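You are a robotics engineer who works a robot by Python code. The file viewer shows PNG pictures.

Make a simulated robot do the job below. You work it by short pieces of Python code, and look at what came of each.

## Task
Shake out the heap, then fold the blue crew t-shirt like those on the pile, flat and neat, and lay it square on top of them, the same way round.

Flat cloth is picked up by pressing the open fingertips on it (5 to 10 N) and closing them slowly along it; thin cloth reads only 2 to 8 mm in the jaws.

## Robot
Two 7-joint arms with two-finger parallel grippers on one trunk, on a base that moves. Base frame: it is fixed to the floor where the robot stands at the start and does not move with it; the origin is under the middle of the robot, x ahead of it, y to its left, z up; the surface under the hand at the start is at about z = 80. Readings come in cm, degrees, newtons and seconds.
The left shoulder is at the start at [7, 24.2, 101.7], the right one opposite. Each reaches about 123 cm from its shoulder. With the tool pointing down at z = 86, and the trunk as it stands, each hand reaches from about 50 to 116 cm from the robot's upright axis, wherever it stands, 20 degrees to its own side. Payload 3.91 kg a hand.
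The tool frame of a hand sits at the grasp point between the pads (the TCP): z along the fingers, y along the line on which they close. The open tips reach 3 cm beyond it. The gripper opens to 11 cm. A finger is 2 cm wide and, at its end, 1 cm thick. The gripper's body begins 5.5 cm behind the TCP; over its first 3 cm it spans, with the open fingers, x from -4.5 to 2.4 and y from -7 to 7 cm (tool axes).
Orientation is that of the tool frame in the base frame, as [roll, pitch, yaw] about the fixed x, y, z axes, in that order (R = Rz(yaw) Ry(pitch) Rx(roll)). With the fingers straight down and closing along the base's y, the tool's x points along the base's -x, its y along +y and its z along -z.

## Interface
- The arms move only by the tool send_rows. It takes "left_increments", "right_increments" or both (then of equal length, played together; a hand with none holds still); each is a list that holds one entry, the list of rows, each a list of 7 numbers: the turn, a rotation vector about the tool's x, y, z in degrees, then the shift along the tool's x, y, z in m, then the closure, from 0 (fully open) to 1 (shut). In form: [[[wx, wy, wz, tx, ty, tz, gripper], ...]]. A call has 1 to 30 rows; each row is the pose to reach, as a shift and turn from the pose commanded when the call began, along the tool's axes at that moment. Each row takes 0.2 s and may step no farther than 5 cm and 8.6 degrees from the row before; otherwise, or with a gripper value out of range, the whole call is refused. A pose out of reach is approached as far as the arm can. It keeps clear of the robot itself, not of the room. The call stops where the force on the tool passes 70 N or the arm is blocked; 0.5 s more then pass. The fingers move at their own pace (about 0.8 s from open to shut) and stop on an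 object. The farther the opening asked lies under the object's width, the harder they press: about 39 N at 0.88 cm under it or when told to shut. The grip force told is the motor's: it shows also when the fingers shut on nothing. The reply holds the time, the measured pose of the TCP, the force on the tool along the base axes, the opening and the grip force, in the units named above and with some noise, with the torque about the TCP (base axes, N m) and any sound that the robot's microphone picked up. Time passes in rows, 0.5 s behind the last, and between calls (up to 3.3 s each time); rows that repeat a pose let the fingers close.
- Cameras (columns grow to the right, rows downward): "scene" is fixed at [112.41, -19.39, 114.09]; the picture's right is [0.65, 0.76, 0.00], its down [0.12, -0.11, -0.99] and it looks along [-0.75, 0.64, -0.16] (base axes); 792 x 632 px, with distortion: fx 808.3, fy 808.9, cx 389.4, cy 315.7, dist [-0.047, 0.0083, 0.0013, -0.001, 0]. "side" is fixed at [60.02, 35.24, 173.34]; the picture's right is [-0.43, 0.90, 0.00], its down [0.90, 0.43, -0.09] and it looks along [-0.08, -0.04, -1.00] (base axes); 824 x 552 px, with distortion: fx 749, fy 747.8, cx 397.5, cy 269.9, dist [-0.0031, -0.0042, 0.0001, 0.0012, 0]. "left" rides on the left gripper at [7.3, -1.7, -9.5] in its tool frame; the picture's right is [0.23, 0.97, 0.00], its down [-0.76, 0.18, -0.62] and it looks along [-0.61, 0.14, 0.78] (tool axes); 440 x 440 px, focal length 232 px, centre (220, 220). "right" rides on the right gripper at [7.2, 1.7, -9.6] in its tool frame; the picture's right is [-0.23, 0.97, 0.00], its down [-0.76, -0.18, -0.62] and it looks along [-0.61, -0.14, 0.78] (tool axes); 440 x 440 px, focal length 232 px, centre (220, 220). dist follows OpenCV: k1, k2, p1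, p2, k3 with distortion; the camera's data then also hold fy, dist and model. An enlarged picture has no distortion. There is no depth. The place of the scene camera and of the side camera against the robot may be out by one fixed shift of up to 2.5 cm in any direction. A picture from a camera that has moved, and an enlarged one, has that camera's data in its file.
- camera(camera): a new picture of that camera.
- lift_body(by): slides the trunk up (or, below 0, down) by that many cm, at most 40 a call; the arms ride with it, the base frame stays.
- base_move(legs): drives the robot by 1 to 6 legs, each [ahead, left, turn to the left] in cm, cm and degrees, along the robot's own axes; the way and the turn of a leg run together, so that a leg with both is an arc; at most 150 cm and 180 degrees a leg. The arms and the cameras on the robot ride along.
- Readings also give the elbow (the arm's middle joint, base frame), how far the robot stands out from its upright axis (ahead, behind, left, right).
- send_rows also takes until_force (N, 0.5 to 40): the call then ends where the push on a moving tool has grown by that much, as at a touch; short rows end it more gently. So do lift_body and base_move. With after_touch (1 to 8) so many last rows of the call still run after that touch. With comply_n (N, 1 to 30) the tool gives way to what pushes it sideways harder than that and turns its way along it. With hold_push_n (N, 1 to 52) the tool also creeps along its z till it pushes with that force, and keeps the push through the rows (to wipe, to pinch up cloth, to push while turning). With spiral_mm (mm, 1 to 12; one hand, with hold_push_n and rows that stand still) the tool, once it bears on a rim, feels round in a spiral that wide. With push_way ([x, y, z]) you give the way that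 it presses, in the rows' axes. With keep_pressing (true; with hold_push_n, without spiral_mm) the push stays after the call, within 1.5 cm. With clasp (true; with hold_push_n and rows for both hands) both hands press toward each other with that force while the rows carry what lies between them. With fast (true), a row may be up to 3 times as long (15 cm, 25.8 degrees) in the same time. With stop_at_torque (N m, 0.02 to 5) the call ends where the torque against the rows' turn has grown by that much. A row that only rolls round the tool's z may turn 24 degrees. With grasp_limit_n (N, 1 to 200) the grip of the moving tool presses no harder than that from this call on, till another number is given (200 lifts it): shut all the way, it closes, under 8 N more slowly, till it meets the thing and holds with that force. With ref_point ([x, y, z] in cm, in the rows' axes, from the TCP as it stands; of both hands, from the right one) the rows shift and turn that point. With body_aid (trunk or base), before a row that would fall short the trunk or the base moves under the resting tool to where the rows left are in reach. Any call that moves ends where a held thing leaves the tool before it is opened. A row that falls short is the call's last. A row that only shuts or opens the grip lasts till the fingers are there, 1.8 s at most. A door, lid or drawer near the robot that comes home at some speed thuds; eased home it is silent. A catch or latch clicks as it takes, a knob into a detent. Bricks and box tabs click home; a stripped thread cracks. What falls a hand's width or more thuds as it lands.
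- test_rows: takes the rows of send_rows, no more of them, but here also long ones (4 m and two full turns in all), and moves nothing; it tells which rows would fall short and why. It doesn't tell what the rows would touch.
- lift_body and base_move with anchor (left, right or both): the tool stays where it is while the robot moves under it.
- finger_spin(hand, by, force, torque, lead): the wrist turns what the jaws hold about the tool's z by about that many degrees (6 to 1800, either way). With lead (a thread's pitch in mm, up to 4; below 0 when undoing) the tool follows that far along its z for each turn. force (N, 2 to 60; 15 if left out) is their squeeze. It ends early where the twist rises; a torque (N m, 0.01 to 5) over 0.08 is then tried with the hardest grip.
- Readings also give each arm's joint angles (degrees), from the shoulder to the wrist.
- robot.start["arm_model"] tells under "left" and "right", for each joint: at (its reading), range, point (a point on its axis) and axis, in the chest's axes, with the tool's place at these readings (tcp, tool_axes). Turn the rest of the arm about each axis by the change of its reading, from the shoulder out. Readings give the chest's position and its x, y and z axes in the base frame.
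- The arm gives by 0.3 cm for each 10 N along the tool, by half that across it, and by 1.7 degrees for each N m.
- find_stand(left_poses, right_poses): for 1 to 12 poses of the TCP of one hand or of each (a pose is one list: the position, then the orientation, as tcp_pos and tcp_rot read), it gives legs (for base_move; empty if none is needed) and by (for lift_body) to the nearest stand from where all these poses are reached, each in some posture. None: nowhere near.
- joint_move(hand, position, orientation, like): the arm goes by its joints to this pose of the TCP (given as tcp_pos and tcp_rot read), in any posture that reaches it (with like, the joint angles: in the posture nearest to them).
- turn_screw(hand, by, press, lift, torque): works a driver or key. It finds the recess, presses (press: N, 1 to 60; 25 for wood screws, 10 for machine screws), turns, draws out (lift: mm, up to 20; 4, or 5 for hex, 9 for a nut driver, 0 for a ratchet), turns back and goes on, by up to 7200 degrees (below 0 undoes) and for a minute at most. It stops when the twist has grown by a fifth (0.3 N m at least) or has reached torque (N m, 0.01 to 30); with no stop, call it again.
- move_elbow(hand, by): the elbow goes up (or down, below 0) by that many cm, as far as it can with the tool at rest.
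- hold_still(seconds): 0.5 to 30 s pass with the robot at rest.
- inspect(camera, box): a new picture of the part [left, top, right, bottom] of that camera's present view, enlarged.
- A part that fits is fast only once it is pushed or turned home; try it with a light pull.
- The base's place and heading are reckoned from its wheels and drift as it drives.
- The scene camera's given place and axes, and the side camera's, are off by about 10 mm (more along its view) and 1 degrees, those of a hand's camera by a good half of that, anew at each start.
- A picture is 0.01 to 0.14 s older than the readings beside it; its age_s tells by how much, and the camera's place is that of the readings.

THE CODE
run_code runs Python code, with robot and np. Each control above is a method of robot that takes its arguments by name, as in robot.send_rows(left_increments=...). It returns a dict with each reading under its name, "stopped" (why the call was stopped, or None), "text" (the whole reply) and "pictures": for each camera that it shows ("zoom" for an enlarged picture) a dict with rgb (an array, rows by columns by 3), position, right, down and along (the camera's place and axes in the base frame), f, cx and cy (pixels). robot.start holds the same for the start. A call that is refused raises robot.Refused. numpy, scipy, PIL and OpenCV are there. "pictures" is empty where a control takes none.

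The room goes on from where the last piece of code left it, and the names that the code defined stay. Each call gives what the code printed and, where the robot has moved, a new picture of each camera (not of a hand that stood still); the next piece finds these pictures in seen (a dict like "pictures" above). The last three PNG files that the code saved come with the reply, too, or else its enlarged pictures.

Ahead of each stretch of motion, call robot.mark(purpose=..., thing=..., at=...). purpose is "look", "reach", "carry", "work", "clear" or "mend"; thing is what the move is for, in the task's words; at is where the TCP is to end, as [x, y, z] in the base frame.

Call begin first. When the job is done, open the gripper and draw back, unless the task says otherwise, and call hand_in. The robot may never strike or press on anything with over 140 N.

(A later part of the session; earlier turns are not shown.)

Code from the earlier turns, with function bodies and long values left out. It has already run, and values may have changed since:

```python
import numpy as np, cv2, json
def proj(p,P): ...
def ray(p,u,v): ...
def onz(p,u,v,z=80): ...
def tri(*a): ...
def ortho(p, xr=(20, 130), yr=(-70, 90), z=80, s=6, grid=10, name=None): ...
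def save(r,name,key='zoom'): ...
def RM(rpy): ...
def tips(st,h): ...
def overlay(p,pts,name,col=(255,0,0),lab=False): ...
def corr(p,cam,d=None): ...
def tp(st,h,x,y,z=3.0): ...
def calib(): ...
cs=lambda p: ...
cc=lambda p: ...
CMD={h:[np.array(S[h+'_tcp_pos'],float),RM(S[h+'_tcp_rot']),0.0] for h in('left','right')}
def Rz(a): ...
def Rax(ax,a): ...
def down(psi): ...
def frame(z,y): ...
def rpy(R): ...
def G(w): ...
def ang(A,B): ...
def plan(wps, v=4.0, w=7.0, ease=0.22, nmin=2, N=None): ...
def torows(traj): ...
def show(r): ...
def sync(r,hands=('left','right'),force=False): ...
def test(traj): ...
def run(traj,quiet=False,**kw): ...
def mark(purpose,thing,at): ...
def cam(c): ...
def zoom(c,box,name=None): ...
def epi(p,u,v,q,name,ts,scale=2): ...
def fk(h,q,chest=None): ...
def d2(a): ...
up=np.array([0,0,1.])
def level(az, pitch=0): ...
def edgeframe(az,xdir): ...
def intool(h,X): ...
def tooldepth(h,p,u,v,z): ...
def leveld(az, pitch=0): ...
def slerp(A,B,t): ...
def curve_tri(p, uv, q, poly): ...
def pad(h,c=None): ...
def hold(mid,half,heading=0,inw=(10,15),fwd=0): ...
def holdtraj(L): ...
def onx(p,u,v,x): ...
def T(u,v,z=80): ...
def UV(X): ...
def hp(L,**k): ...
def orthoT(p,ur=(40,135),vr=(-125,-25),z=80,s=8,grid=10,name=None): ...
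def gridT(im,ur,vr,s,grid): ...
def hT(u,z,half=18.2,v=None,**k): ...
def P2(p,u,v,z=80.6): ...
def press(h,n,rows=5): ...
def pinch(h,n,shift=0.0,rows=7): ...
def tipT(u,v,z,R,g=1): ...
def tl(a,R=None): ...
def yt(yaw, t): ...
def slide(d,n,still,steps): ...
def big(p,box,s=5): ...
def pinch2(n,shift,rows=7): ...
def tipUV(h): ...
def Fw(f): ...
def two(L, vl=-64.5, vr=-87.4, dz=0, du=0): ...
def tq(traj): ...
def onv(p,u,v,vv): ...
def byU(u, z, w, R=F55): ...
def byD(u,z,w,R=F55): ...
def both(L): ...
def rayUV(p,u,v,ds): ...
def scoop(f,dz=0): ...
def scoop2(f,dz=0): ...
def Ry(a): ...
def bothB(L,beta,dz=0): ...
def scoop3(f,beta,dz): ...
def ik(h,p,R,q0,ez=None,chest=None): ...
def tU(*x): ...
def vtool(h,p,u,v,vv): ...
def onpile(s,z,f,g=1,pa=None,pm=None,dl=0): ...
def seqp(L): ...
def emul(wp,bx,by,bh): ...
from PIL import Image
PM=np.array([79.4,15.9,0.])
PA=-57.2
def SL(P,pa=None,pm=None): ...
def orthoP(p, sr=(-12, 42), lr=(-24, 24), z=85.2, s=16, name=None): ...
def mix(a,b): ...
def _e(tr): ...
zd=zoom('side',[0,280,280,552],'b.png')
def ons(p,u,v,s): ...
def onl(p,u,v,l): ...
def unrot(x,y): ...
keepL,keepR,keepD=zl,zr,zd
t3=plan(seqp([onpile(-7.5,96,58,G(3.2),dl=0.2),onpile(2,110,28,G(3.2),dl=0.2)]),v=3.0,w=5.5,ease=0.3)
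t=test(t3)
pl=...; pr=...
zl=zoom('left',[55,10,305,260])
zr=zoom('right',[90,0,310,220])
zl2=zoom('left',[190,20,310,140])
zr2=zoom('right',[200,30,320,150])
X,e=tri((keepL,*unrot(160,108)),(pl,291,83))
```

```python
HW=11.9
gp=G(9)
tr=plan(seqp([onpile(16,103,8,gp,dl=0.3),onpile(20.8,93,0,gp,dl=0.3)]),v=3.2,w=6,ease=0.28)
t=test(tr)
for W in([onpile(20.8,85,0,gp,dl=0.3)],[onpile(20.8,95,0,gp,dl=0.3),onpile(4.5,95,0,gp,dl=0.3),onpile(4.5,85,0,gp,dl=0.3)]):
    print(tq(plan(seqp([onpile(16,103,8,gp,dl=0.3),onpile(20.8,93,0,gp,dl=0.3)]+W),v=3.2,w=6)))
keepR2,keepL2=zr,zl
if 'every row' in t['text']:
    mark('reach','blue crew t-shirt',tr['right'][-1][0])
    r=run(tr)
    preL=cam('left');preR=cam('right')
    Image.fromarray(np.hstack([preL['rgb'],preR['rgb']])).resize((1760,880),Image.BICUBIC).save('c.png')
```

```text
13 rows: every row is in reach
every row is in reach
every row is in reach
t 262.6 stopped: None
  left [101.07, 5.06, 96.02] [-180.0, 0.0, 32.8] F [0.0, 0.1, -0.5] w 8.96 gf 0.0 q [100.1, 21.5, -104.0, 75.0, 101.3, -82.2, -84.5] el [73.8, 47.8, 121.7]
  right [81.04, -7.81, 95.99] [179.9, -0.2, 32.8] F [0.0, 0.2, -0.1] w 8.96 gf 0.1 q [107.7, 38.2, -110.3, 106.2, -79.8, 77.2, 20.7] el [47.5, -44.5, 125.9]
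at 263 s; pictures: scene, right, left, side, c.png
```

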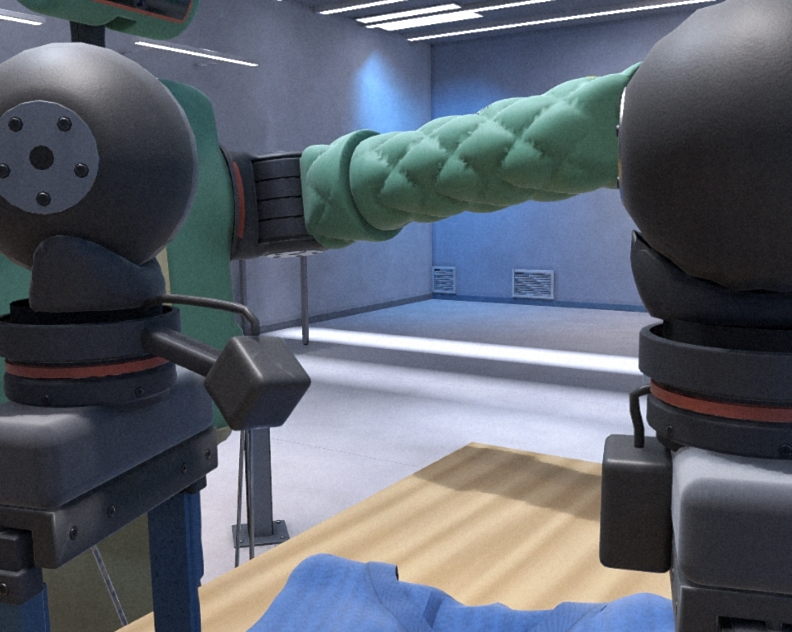

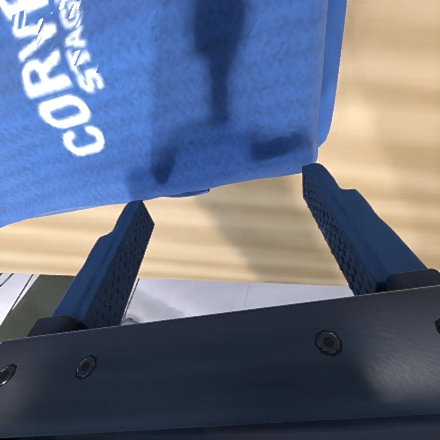

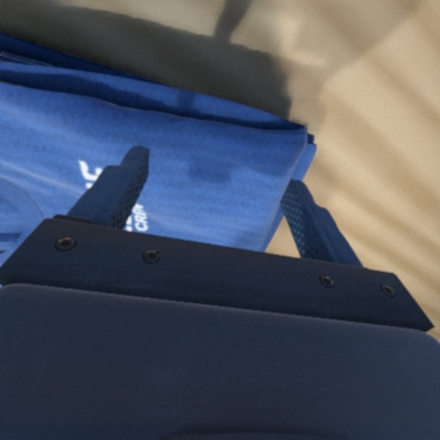

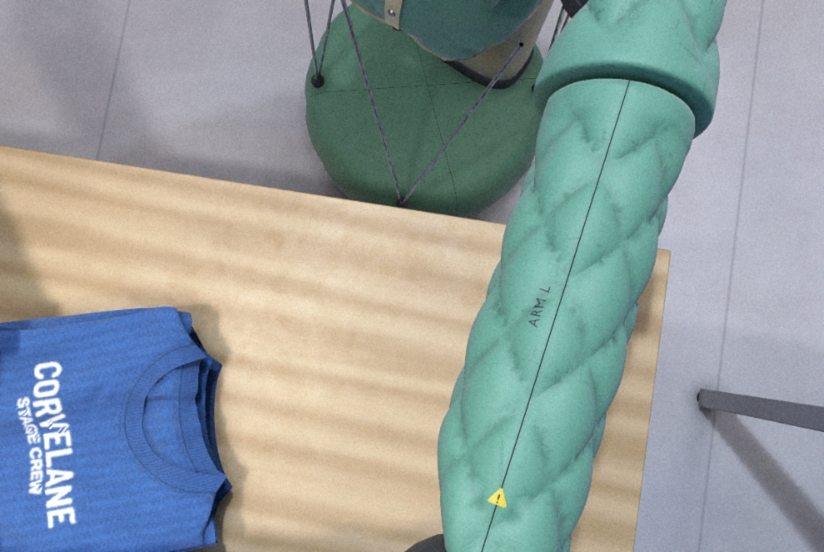

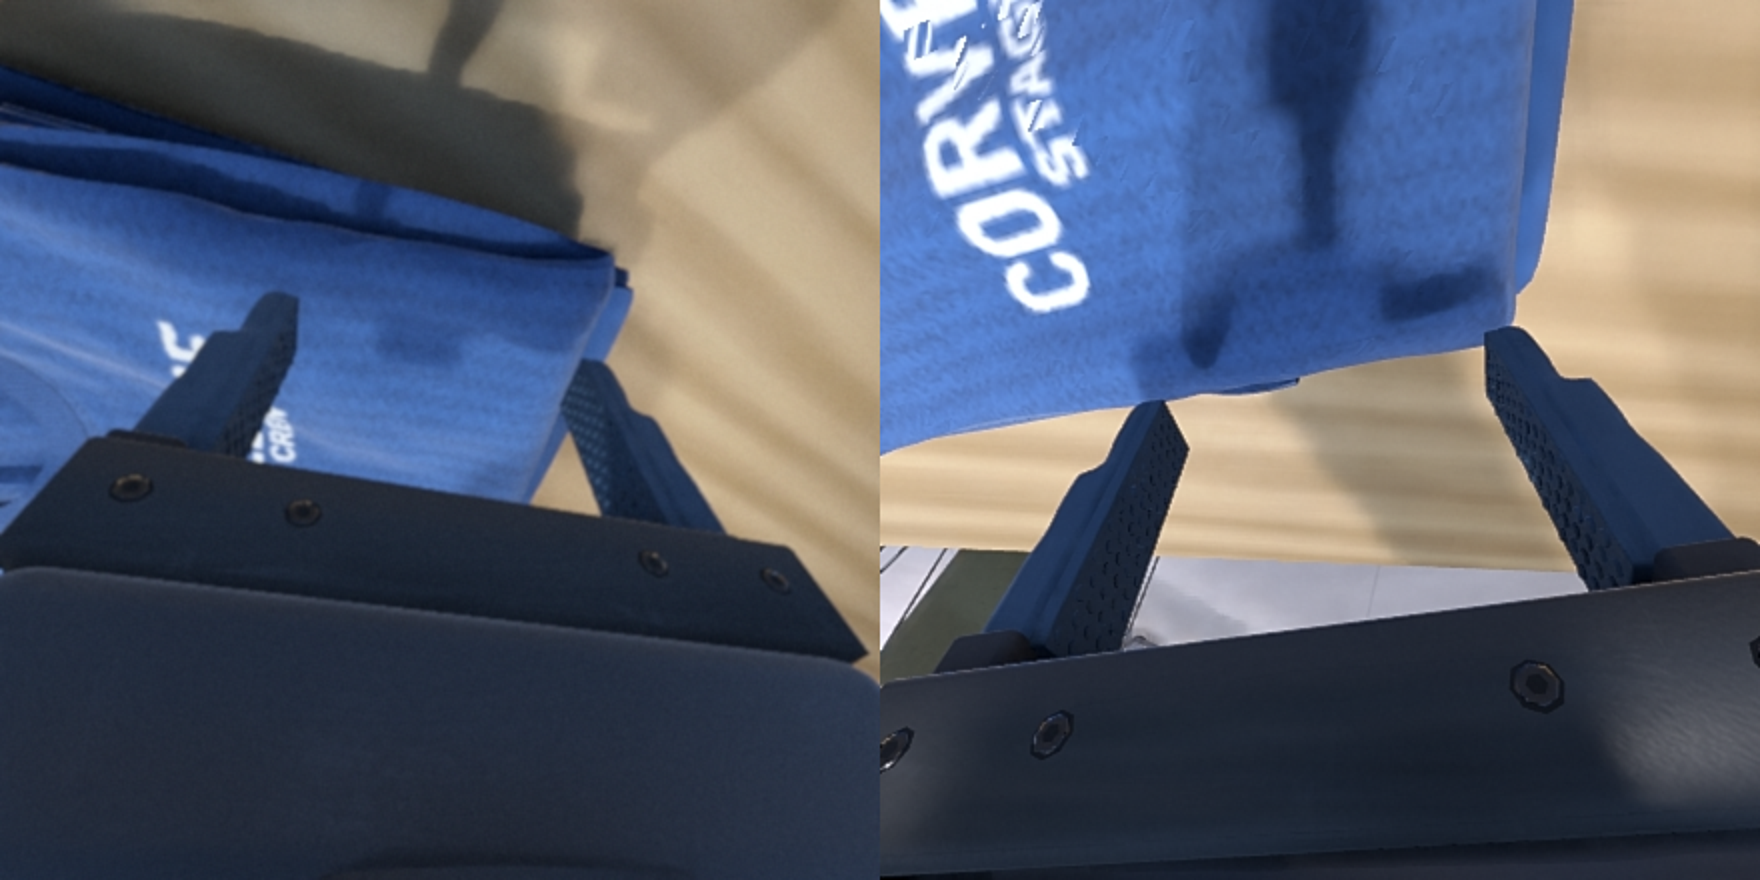

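```python
print(SL(preR['position']),SL(preL['position']))
for z in(86,87,88): print(z,'R packet',SL(onz(preR,319,150,z)),SL(onz(preR,327,10,z)),'L packet',SL(onz(preL,306,135,z)),SL(onz(preL,266,245,z)))
print('pile R',SL(onz(preR,328,138,84.6)),SL(onz(preR,346,5,84.6)),'L',SL(onz(preL,316,147,84.6)))
from scipy.ndimage import gaussian_filter as gf
def ortg(p,z,sr,lr,s):
    H=int((sr[1]-sr[0])*s);W=int((lr[1]-lr[0])*s)
    S,L=np.meshgrid(sr[0]+np.arange(H)/s,lr[0]+np.arange(W)/s,indexing='ij')
    P=PM[None]+S.reshape(-1,1)*d2(PA)+L.reshape(-1,1)*d2(PA+90)+z*up
    uv=proj(p,P).astype(np.float32)
    g=p['rgb'].astype(np.float32).mean(2)
    im=cv2.remap(g,uv[:,0].reshape(H,W),uv[:,1].reshape(H,W),cv2.INTER_CUBIC,borderValue=1)
    im=np.log(np.maximum(im,1));return gf(im,0.8)-gf(im,4)
def hmap(p,q,sr,lr,zs=np.arange(84,92,0.2),s=10,win=9):
    best=[]
    for z in zs:
        a=ortg(p,z,sr,lr,s);b=ortg(q,z,sr,lr,s);sc=[]
        for dx in(-3,-2,-1,0,1,2,3):
            bb=np.roll(b,dx,1);sc.append(gf(a*bb,win)/np.sqrt(gf(a*a,win)*gf(bb*bb,win)+1e-12))
        best.append(np.max(sc,0))
    best=np.array(best);return zs[best.argmax(0)],best.max(0)
Hm,Q=hmap(preR,keepR2,(6,30),(-15,1))
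print('l=',np.arange(-13,0,2))
for i in range(20,240,20): print(6+i/10,' '.join('%5.1f(%.1f)'%(Hm[i,j],Q[i,j]) for j in range(20,160,20)))
```

```text
[ 22.3   -4.49 104.25] [ 18.93  19.41 106.27]
86 R packet [ 28.55 -13.27  86.  ] [28.76 -4.67 86.  ] L packet [27.89 14.33 86.  ] [29.23  0.82 86.  ]
87 R packet [ 28.21 -12.79  87.  ] [28.4  -4.66 87.  ] L packet [27.44 14.58 87.  ] [28.72  1.74 87.  ]
88 R packet [ 27.87 -12.31  88.  ] [28.05 -4.65 88.  ] L packet [27.   14.84 88.  ] [28.21  2.66 88.  ]
pile R [ 29.74 -13.04  84.6 ] [30.4  -4.71 84.6 ] L [29.96 13.15 84.6 ]
l= [-13 -11  -9  -7  -5  -3  -1]
8.0  86.6(0.8)  86.6(0.4)  88.0(0.5)  91.8(0.3)  84.0(0.2)  89.4(0.1)  84.6(0.1)
10.0  86.6(0.4)  87.8(0.3)  88.0(0.9)  88.2(0.6)  84.8(0.2)  84.2(0.2)  86.8(0.1)
12.0  86.4(0.2)  87.8(0.3)  88.2(1.0)  88.2(0.9)  88.6(0.8)  87.4(0.4)  84.4(0.1)
14.0  86.0(0.3)  89.8(0.2)  88.2(0.9)  88.2(0.8)  88.6(0.8)  88.4(0.2)  84.0(0.0)
16.0  88.4(0.5)  87.4(0.2)  88.0(0.3)  88.4(0.6)  88.6(0.8)  84.2(0.0)  87.4(-0.0)
18.0  89.2(0.6)  89.8(0.4)  86.0(0.4)  88.6(0.7)  88.8(0.3)  89.6(-0.0)  84.2(0.0)
20.0  88.4(0.5)  88.4(0.4)  88.8(0.5)  88.6(0.4)  86.4(0.2)  87.2(0.0)  87.2(0.0)
22.0  88.4(0.7)  86.8(0.2)  89.0(0.4)  88.8(0.3)  84.0(0.2)  84.6(0.1)  85.2(0.0)
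24.0  88.8(0.3)  90.0(0.2)  86.0(0.3)  88.8(0.4)  88.6(0.1)  84.0(0.0)  84.0(0.0)
26.0  88.6(0.3)  85.4(0.1)  86.0(0.4)  84.6(0.3)  86.4(0.2)  87.6(0.0)  89.2(0.0)
28.0  85.2(0.1)  87.2(0.3)  87.0(0.6)  86.6(0.3)  84.2(0.2)  91.8(0.1)  91.8(0.0)
at 263 s; pictures: none, as the robot has not moved
```

```python
mark('work','blue crew t-shirt',onpile(21.2,85.8,0,gp,dl=0.3)['right'][0])
r=run(plan(seqp([onpile(21.2,87.2,0,gp,dl=0.3)]),v=1.8,ease=0.3))
tr={h:[tuple(CMD[h])]*9 for h in('left','right')}
r=robot.send_rows(**torows(tr),hold_push_n=7);sync(r,hands=('left','right'),force=True);show(r)
midL=cam('left');midR=cam('right')
for h in CMD: CMD[h][2]=gp
r=run(plan(seqp([onpile(20.8,93,0,gp,dl=0.3)]),v=2.0,ease=0.3))
postL=cam('left');postR=cam('right')
Image.fromarray(np.vstack([np.hstack([preL['rgb'],midL['rgb'],postL['rgb']]),np.hstack([preR['rgb'],midR['rgb'],postR['rgb']])])).resize((1848,1232),Image.BICUBIC).save('c.png')
```

```text
t 264.1 stopped: None
  left [101.23, 4.77, 90.27] [-180.0, 0.0, 32.8] F [-0.6, 0.4, 1.5] w 8.96 gf 0.0 q [97.0, 20.7, -105.7, 74.2, 99.5, -78.8, -84.5] el [74.2, 47.1, 119.0]
  right [81.2, -8.09, 90.41] [-180.0, -0.2, 32.9] F [0.3, 0.8, 3.4] w 8.96 gf 0.0 q [104.6, 37.7, -112.7, 105.7, -83.0, 73.6, 20.9] el [48.5, -44.4, 123.6]
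t 266.3 stopped: None
  left [101.24, 4.71, 89.94] [179.9, 0.0, 32.7] F [-1.2, 0.8, 6.1] w 8.95 gf 0.1 q [96.7, 20.6, -105.5, 74.0, 99.3, -78.6, -84.6] el [74.3, 47.0, 118.7]
  right [81.25, -8.1, 90.05] [-179.8, -0.3, 32.9] F [-0.5, 0.8, 6.4] w 8.95 gf 0.0 q [104.2, 37.7, -112.6, 105.4, -83.0, 73.3, 20.7] el [48.5, -44.3, 123.3]
t 267.6 stopped: None
  left [100.88, 5.03, 95.71] [179.9, 0.0, 32.8] F [-0.1, 0.1, -0.6] w 8.96 gf 0.2 q [100.0, 21.5, -104.2, 75.3, 101.2, -81.8, -84.2] el [73.8, 47.9, 121.7]
  right [80.87, -7.9, 95.72] [-180.0, 0.3, 32.8] F [-0.1, 0.1, 0.0] w 8.96 gf 0.1 q [107.5, 38.2, -110.4, 106.2, -79.7, 77.5, 20.7] el [47.6, -44.5, 125.8]
at 268 s; pictures: scene, left, side, c.png
```

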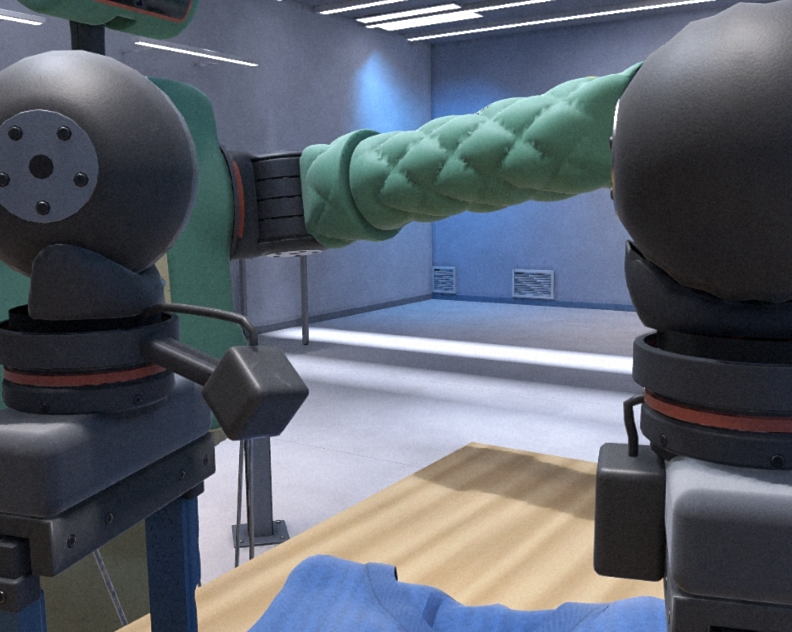

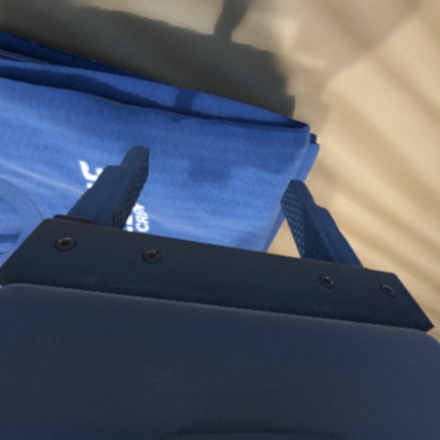

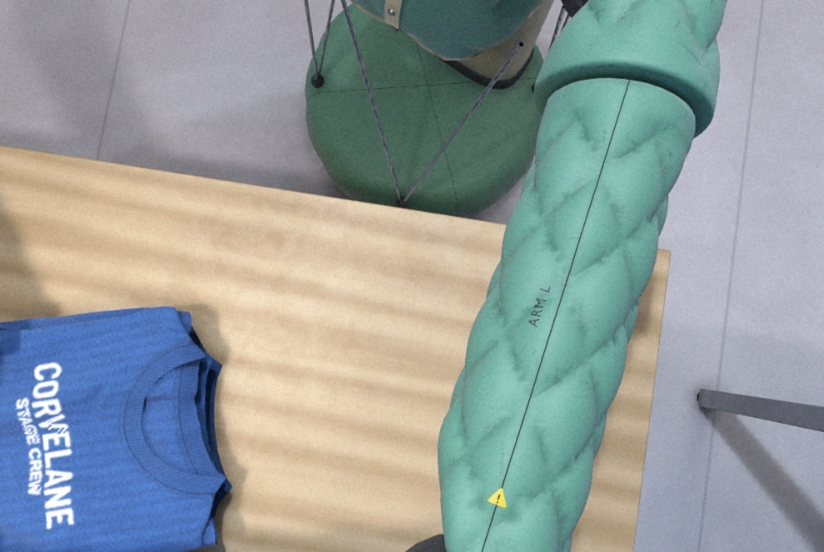

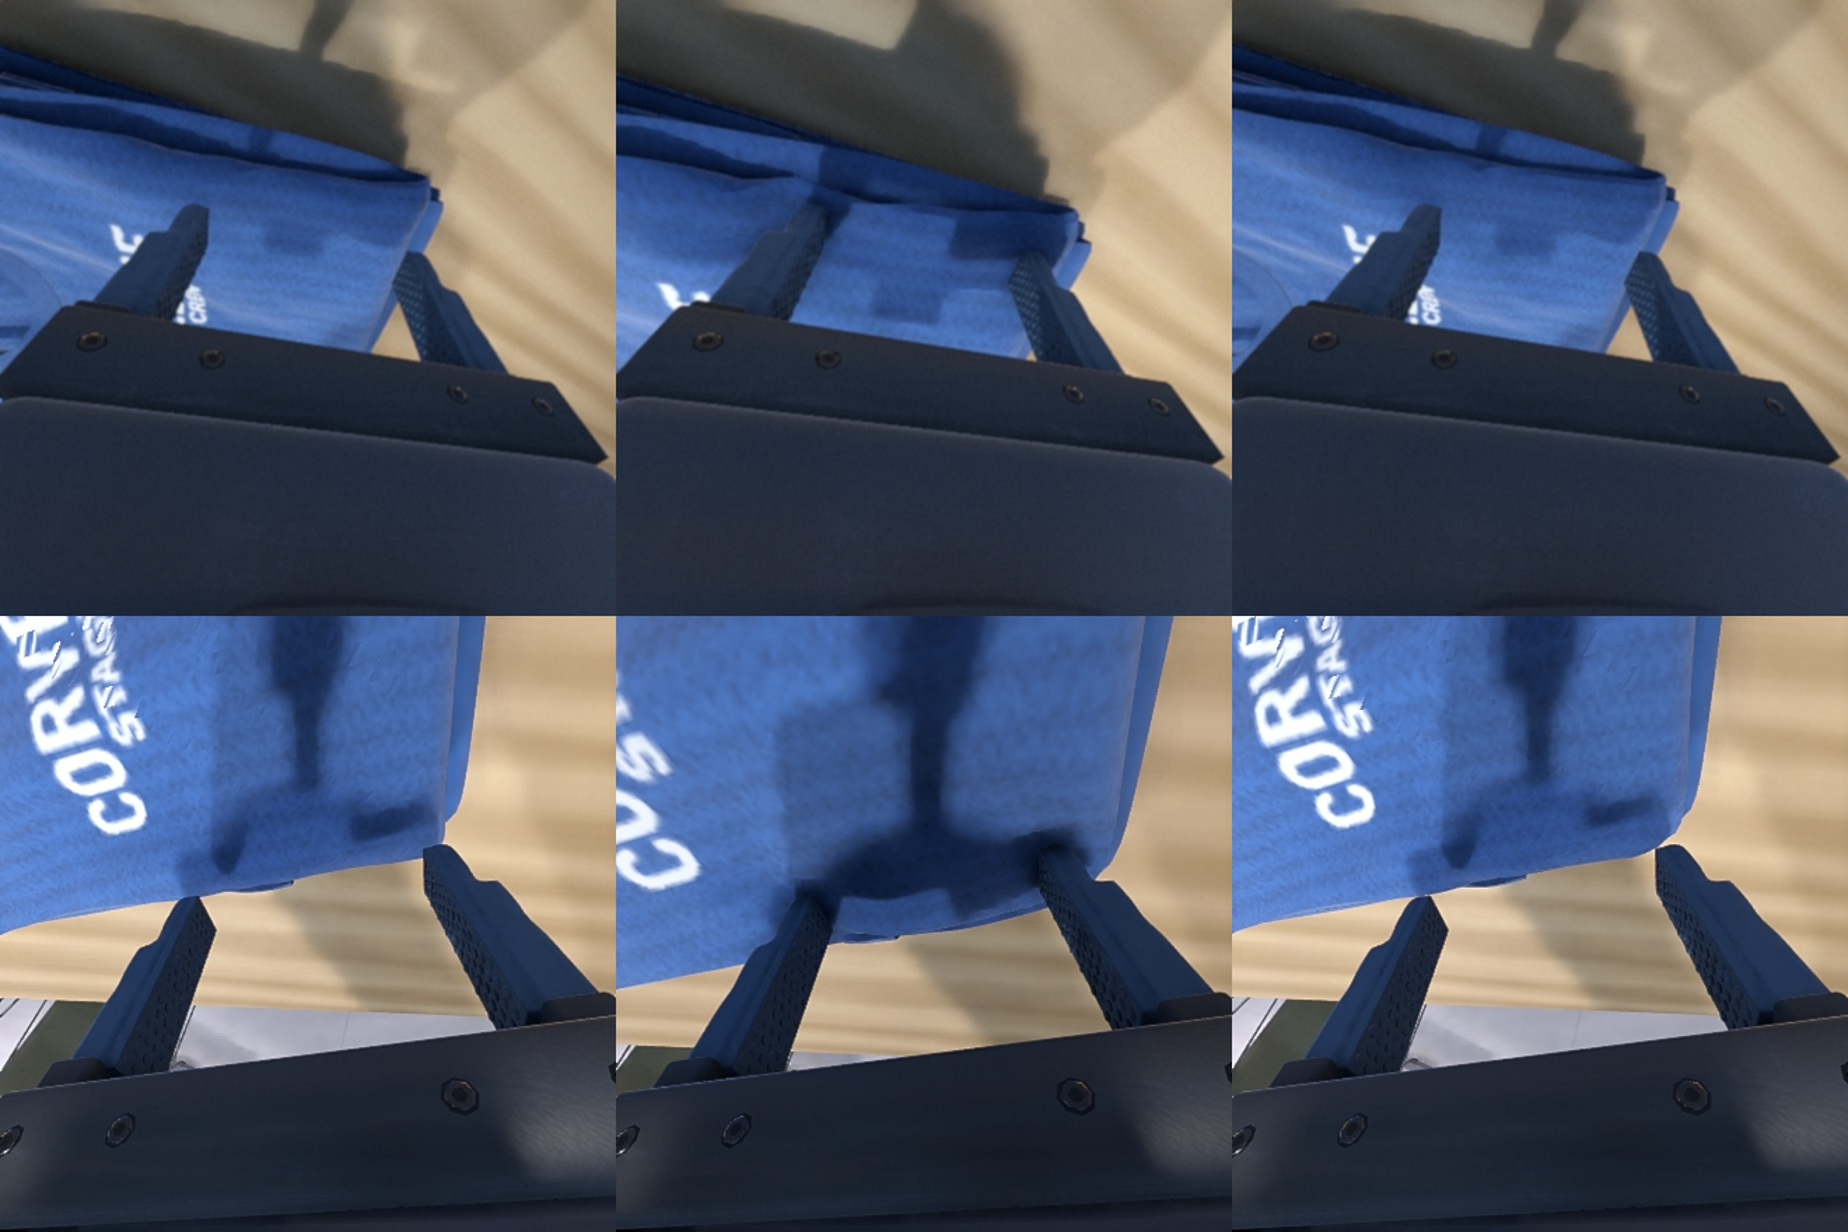

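```python
a=orthoP(preR,sr=(6,33),lr=(-18,0),z=88,s=30);b=orthoP(postR,sr=(6,33),lr=(-18,0),z=88,s=30)
Image.fromarray(np.hstack([a,b])).save('a.png')
zd2=zoom('side',[0,280,280,552])
Image.fromarray(np.hstack([orthoP(keepD,sr=(-10,24),lr=(-18,18),s=22,z=87),orthoP(zd2,sr=(-10,24),lr=(-18,18),s=22,z=87)])).save('b.png')
Hm,Q=hmap(postR,midR,(12,30),(-15,1))
zs=zoom('scene',[230,520,700,632],'c.png')
ps=cam('scene')
for nm,u,v,l in[('near shoulder',322,554,-12),('near neck',396,565,-7.5),('back collar',500,604,0),('far shoulder',640,594,11.5)]:
    print(nm,ons(ps,u,v,-2.5))
```

```text
near shoulder [ -2.5  -11.65  89.42]
near neck [-2.5  -6.33 89.31]
back collar [-2.5   0.7  87.53]
far shoulder [-2.5   9.36 89.4 ]
at 268 s; pictures: a.png, b.png, c.png
```

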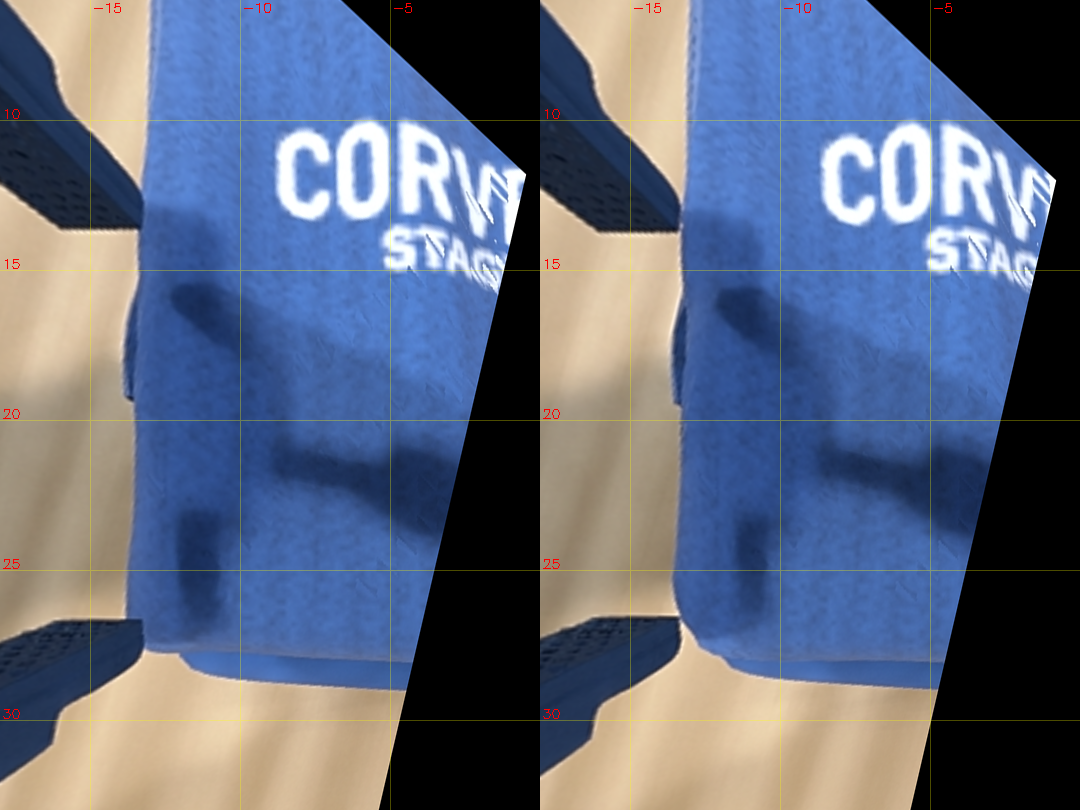

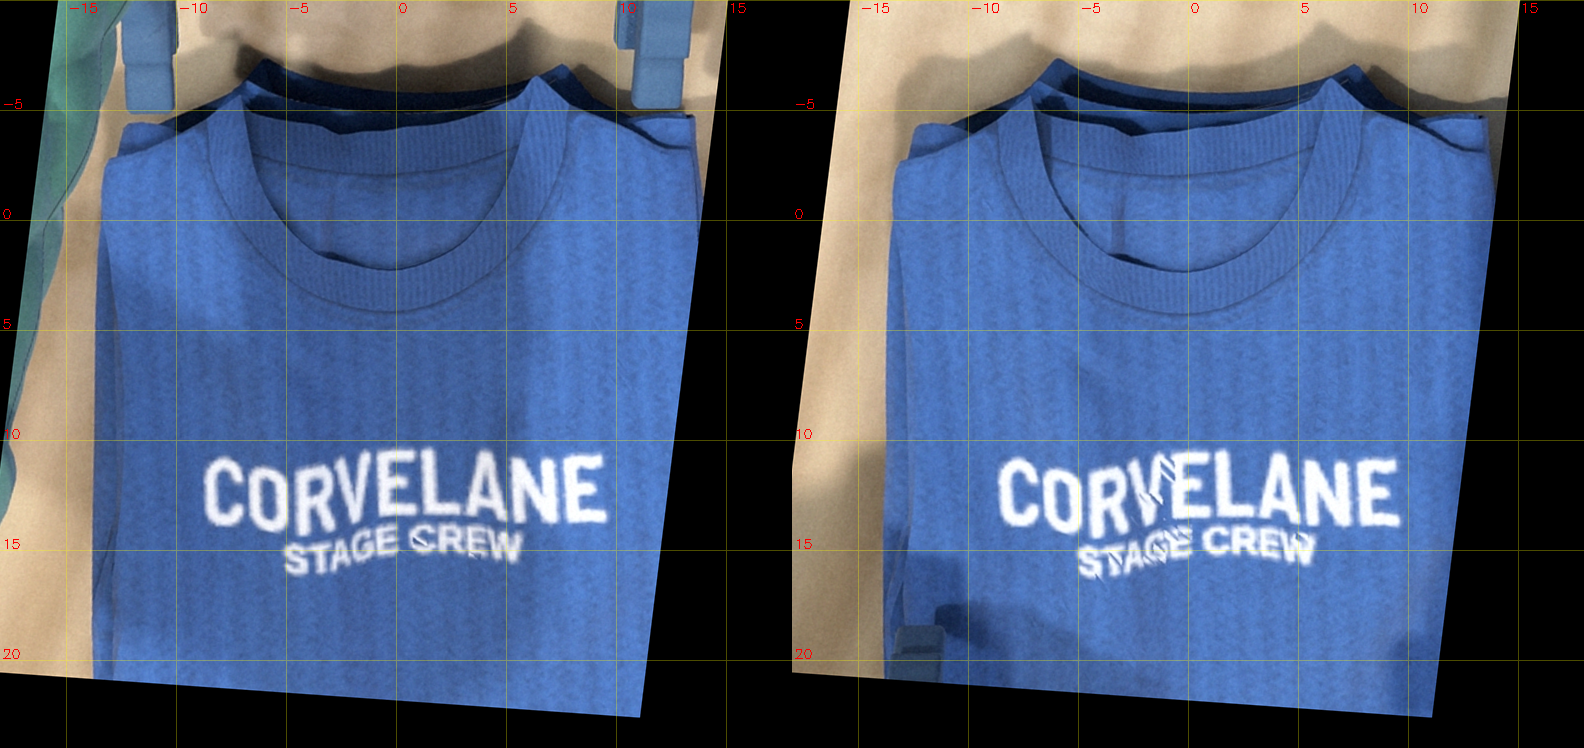

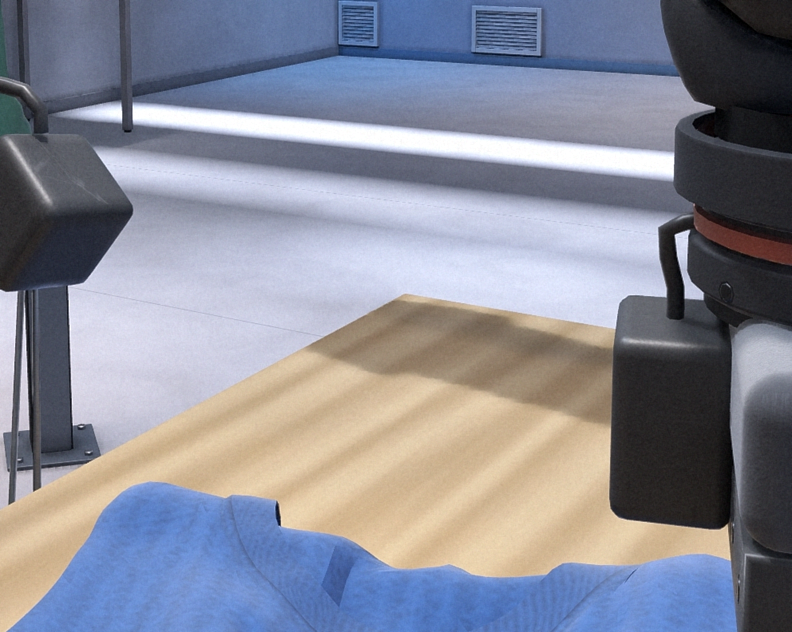

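```python
tr=plan(seqp([onpile(12,93.8,0,gp,dl=0.1),onpile(4.3,92,0,gp,dl=0.1),onpile(3.9,87.2,0,gp,dl=0.1)]),v=2.4,ease=0.3)
t=test(tr)
if 'every row' in t['text']:
    mark('work','blue crew t-shirt',tr['right'][-1][0])
    r=run(tr)
    r=robot.send_rows(**torows({h:[tuple(CMD[h])]*8 for h in('left','right')}),hold_push_n=7);sync(r,hands=('left','right'),force=True);show(r)
    for h in CMD: CMD[h][2]=gp
    e=onpile(3.9,112,0,0,dl=0.1);back=-8*d2(-11)
    W=[onpile(3.9,93,0,gp,dl=0.1),{h:(e[h][0]+back,e[h][1],0) for h in e}]
    tr=plan(seqp(W),v=3.0,ease=0.3)
    t=test(tr)
    if 'every row' in t['text']:
        mark('clear','blue crew t-shirt',tr['right'][-1][0])
        r=run(tr)
        pl=cam('left');pr=cam('right')
        Image.fromarray(np.hstack([orthoP(pl,s=16,z=87.3),orthoP(pr,s=16,z=87.3)])).save('c.png')
```

```text
13 rows: every row is in reach
t 270.7 stopped: None
  left [91.56, 19.29, 90.1] [179.8, 0.0, 32.8] F [0.0, 0.3, 3.3] w 8.96 gf 0.4 q [99.8, 39.0, -107.4, 98.8, 95.4, -77.4, -78.0] el [69.5, 63.8, 120.1]
  right [71.68, 6.37, 89.96] [179.9, 0.3, 32.8] F [0.1, 0.2, 3.5] w 8.98 gf 0.9 q [105.3, 28.8, -111.8, 116.9, -84.7, 71.6, 40.9] el [53.7, -37.9, 125.3]
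t 272.8 stopped: None
  left [91.59, 19.33, 89.89] [179.6, 0.1, 32.9] F [-0.2, -0.3, 7.7] w 8.96 gf 0.3 q [99.5, 39.1, -107.3, 98.8, 95.2, -77.2, -78.1] el [69.5, 63.9, 119.9]
  right [71.63, 6.39, 89.85] [179.7, 0.1, 32.8] F [1.0, 0.2, 6.5] w 8.98 gf 0.4 q [105.2, 28.8, -111.9, 117.0, -85.0, 71.5, 41.1] el [53.7, -37.9, 125.2]
13 rows: every row is in reach
t 276.6 stopped: None
  left [83.79, 20.25, 114.75] [-179.4, 0.1, 32.8] F [-0.2, -0.3, -0.2] w 10.86 gf 0.0 q [114.8, 42.2, -99.0, 105.6, 109.3, -93.0, -73.7] el [65.1, 67.0, 130.9]
  right [63.77, 7.64, 114.74] [180.0, 0.2, 32.9] F [-0.1, 0.3, 0.1] w 10.88 gf 0.0 q [121.2, 32.5, -98.4, 122.0, -63.4, 84.1, 42.3] el [46.5, -39.5, 137.8]
at 277 s; pictures: scene, right, left, side, c.png
```

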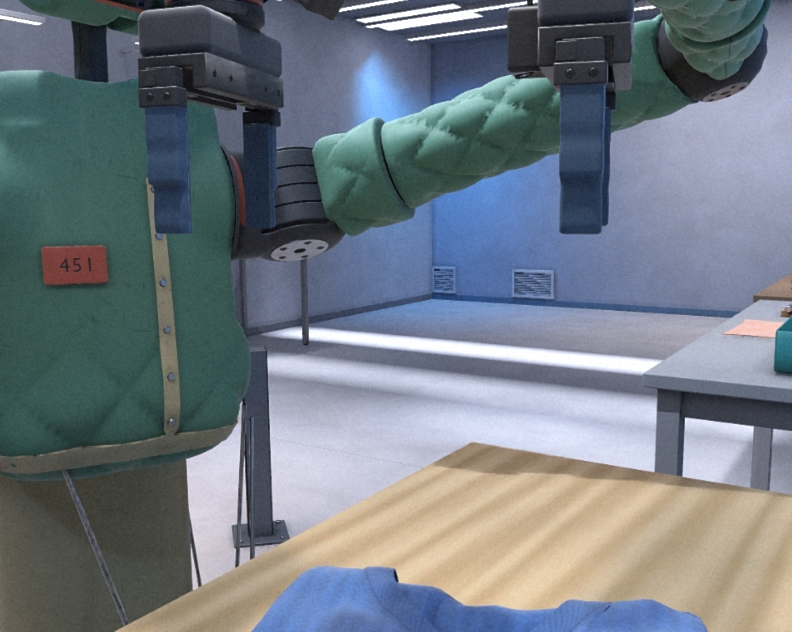

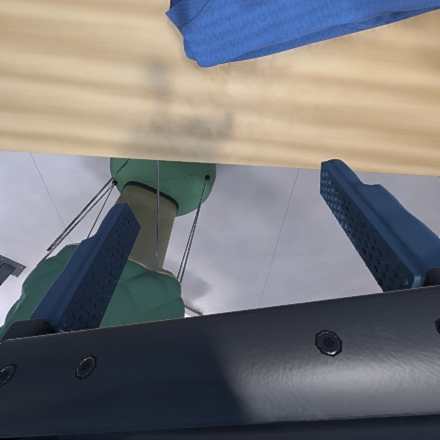

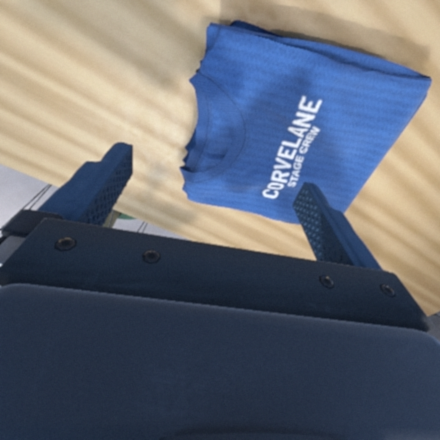

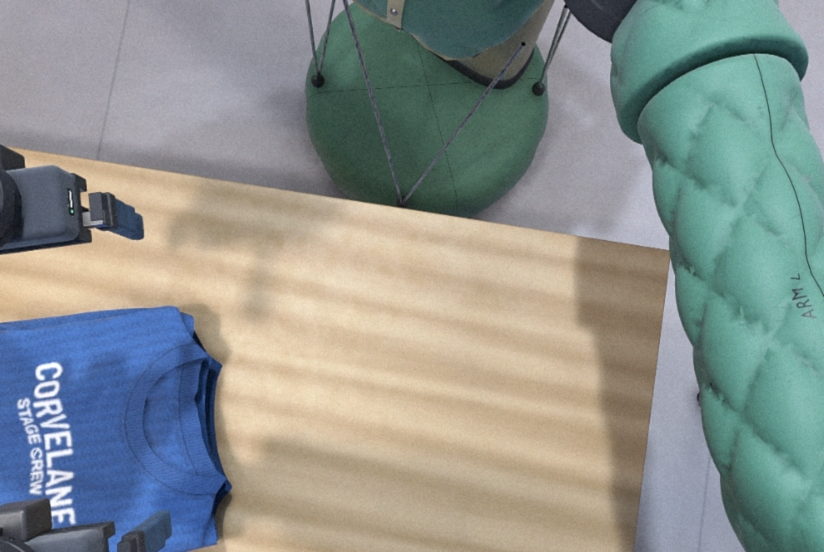

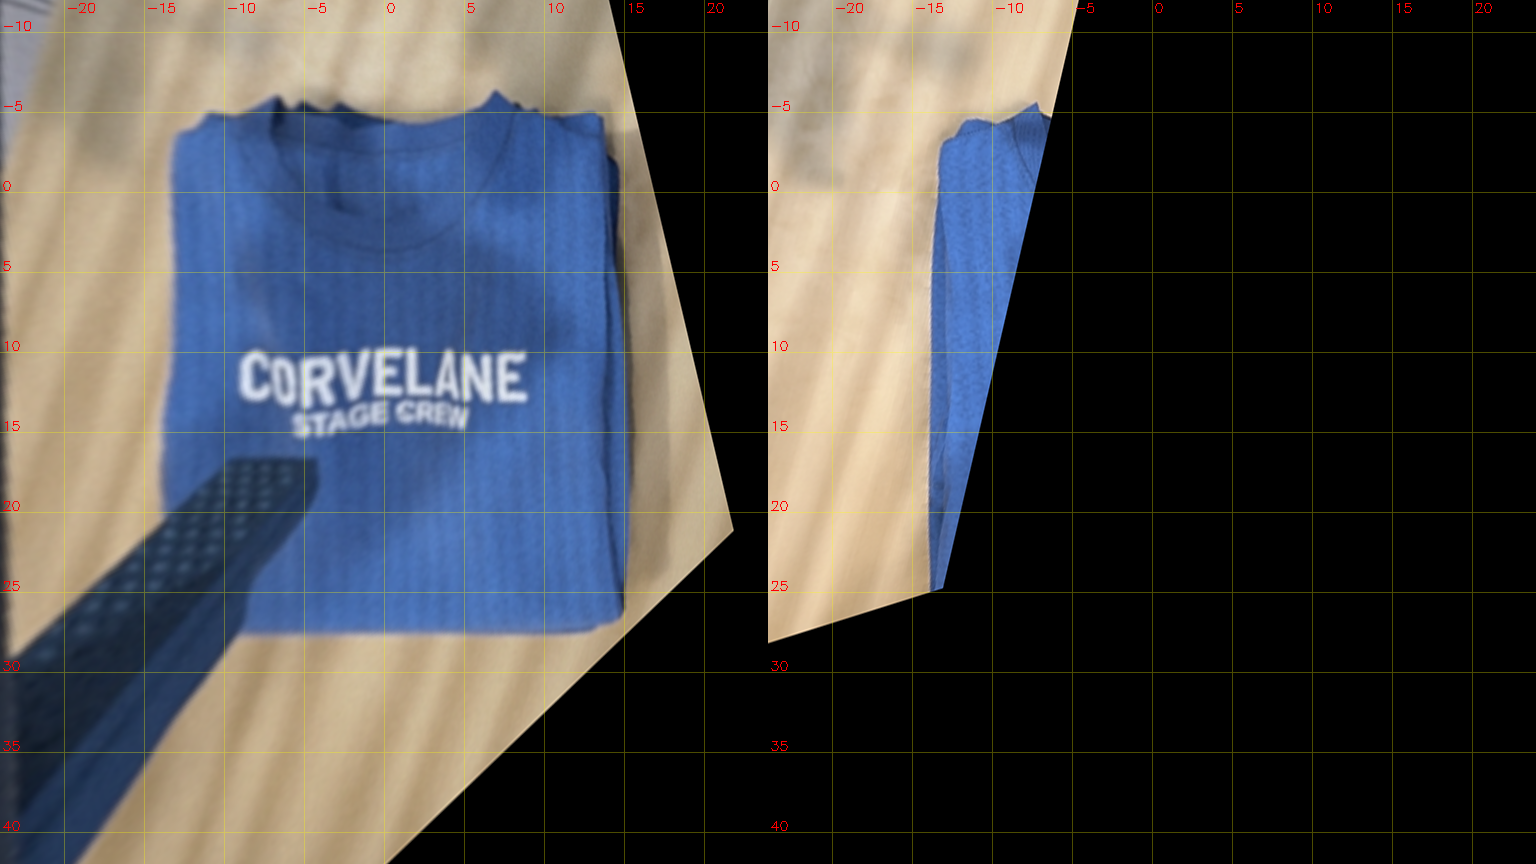

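```python
zl=zoom('left',[170,0,440,270]);Image.fromarray(zl['rgb']).resize((1000,1000),Image.BICUBIC).save('a.png')
zd3=zoom('side',[0,280,280,552],'b.png')
ps=cam('scene')
for nm,u,v in[('near shoulder',322,566),('far shoulder',640,600)]: print(nm,ons(ps,u,v,-3.2))
```

```text
near shoulder [ -3.2  -11.95  88.18]
far shoulder [-3.2   9.4  88.66]
at 277 s; pictures: a.png, b.png
```

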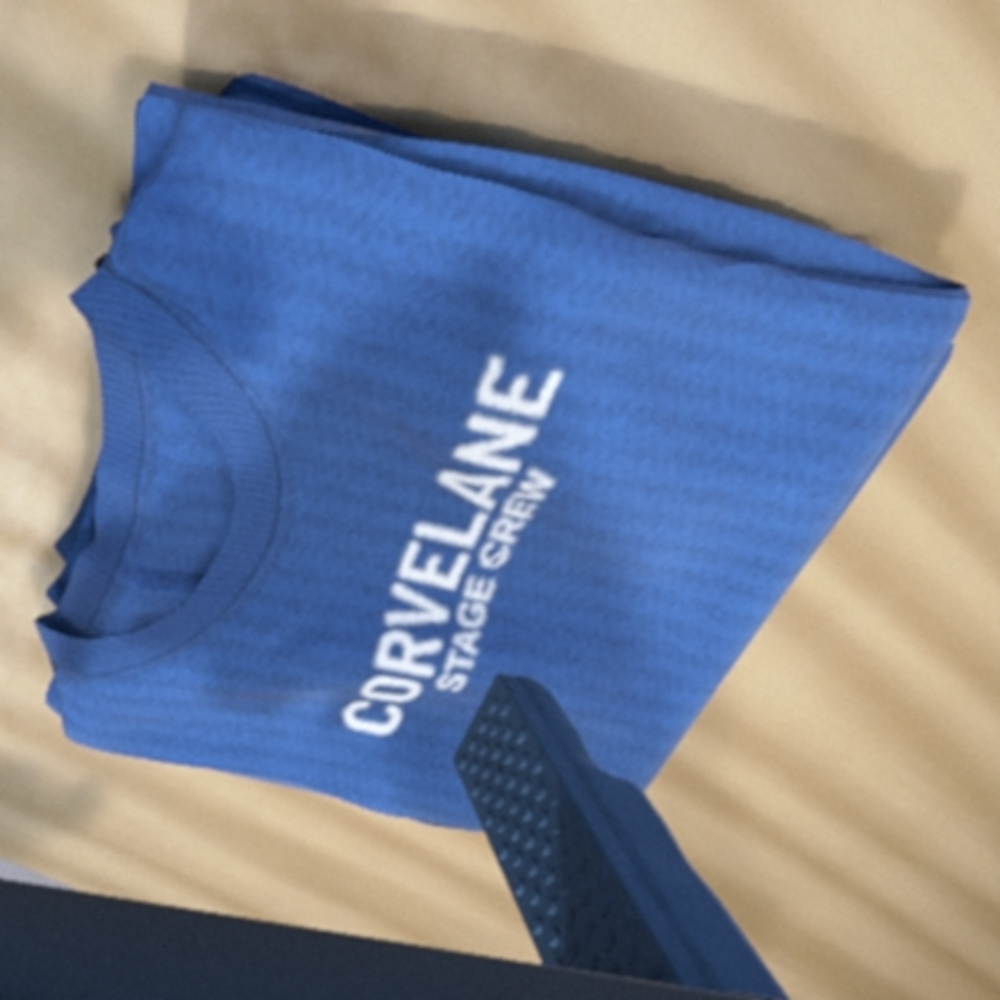

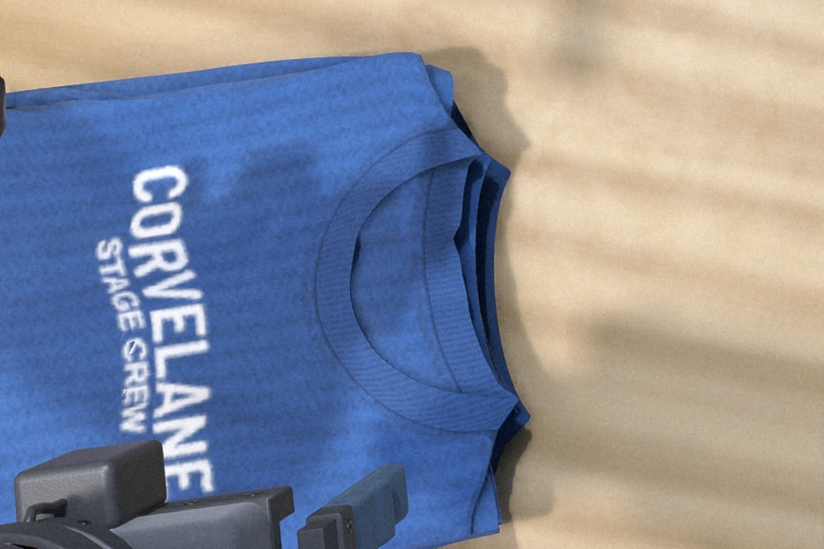

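Request:
hand_in()

```text
Handed in.
```

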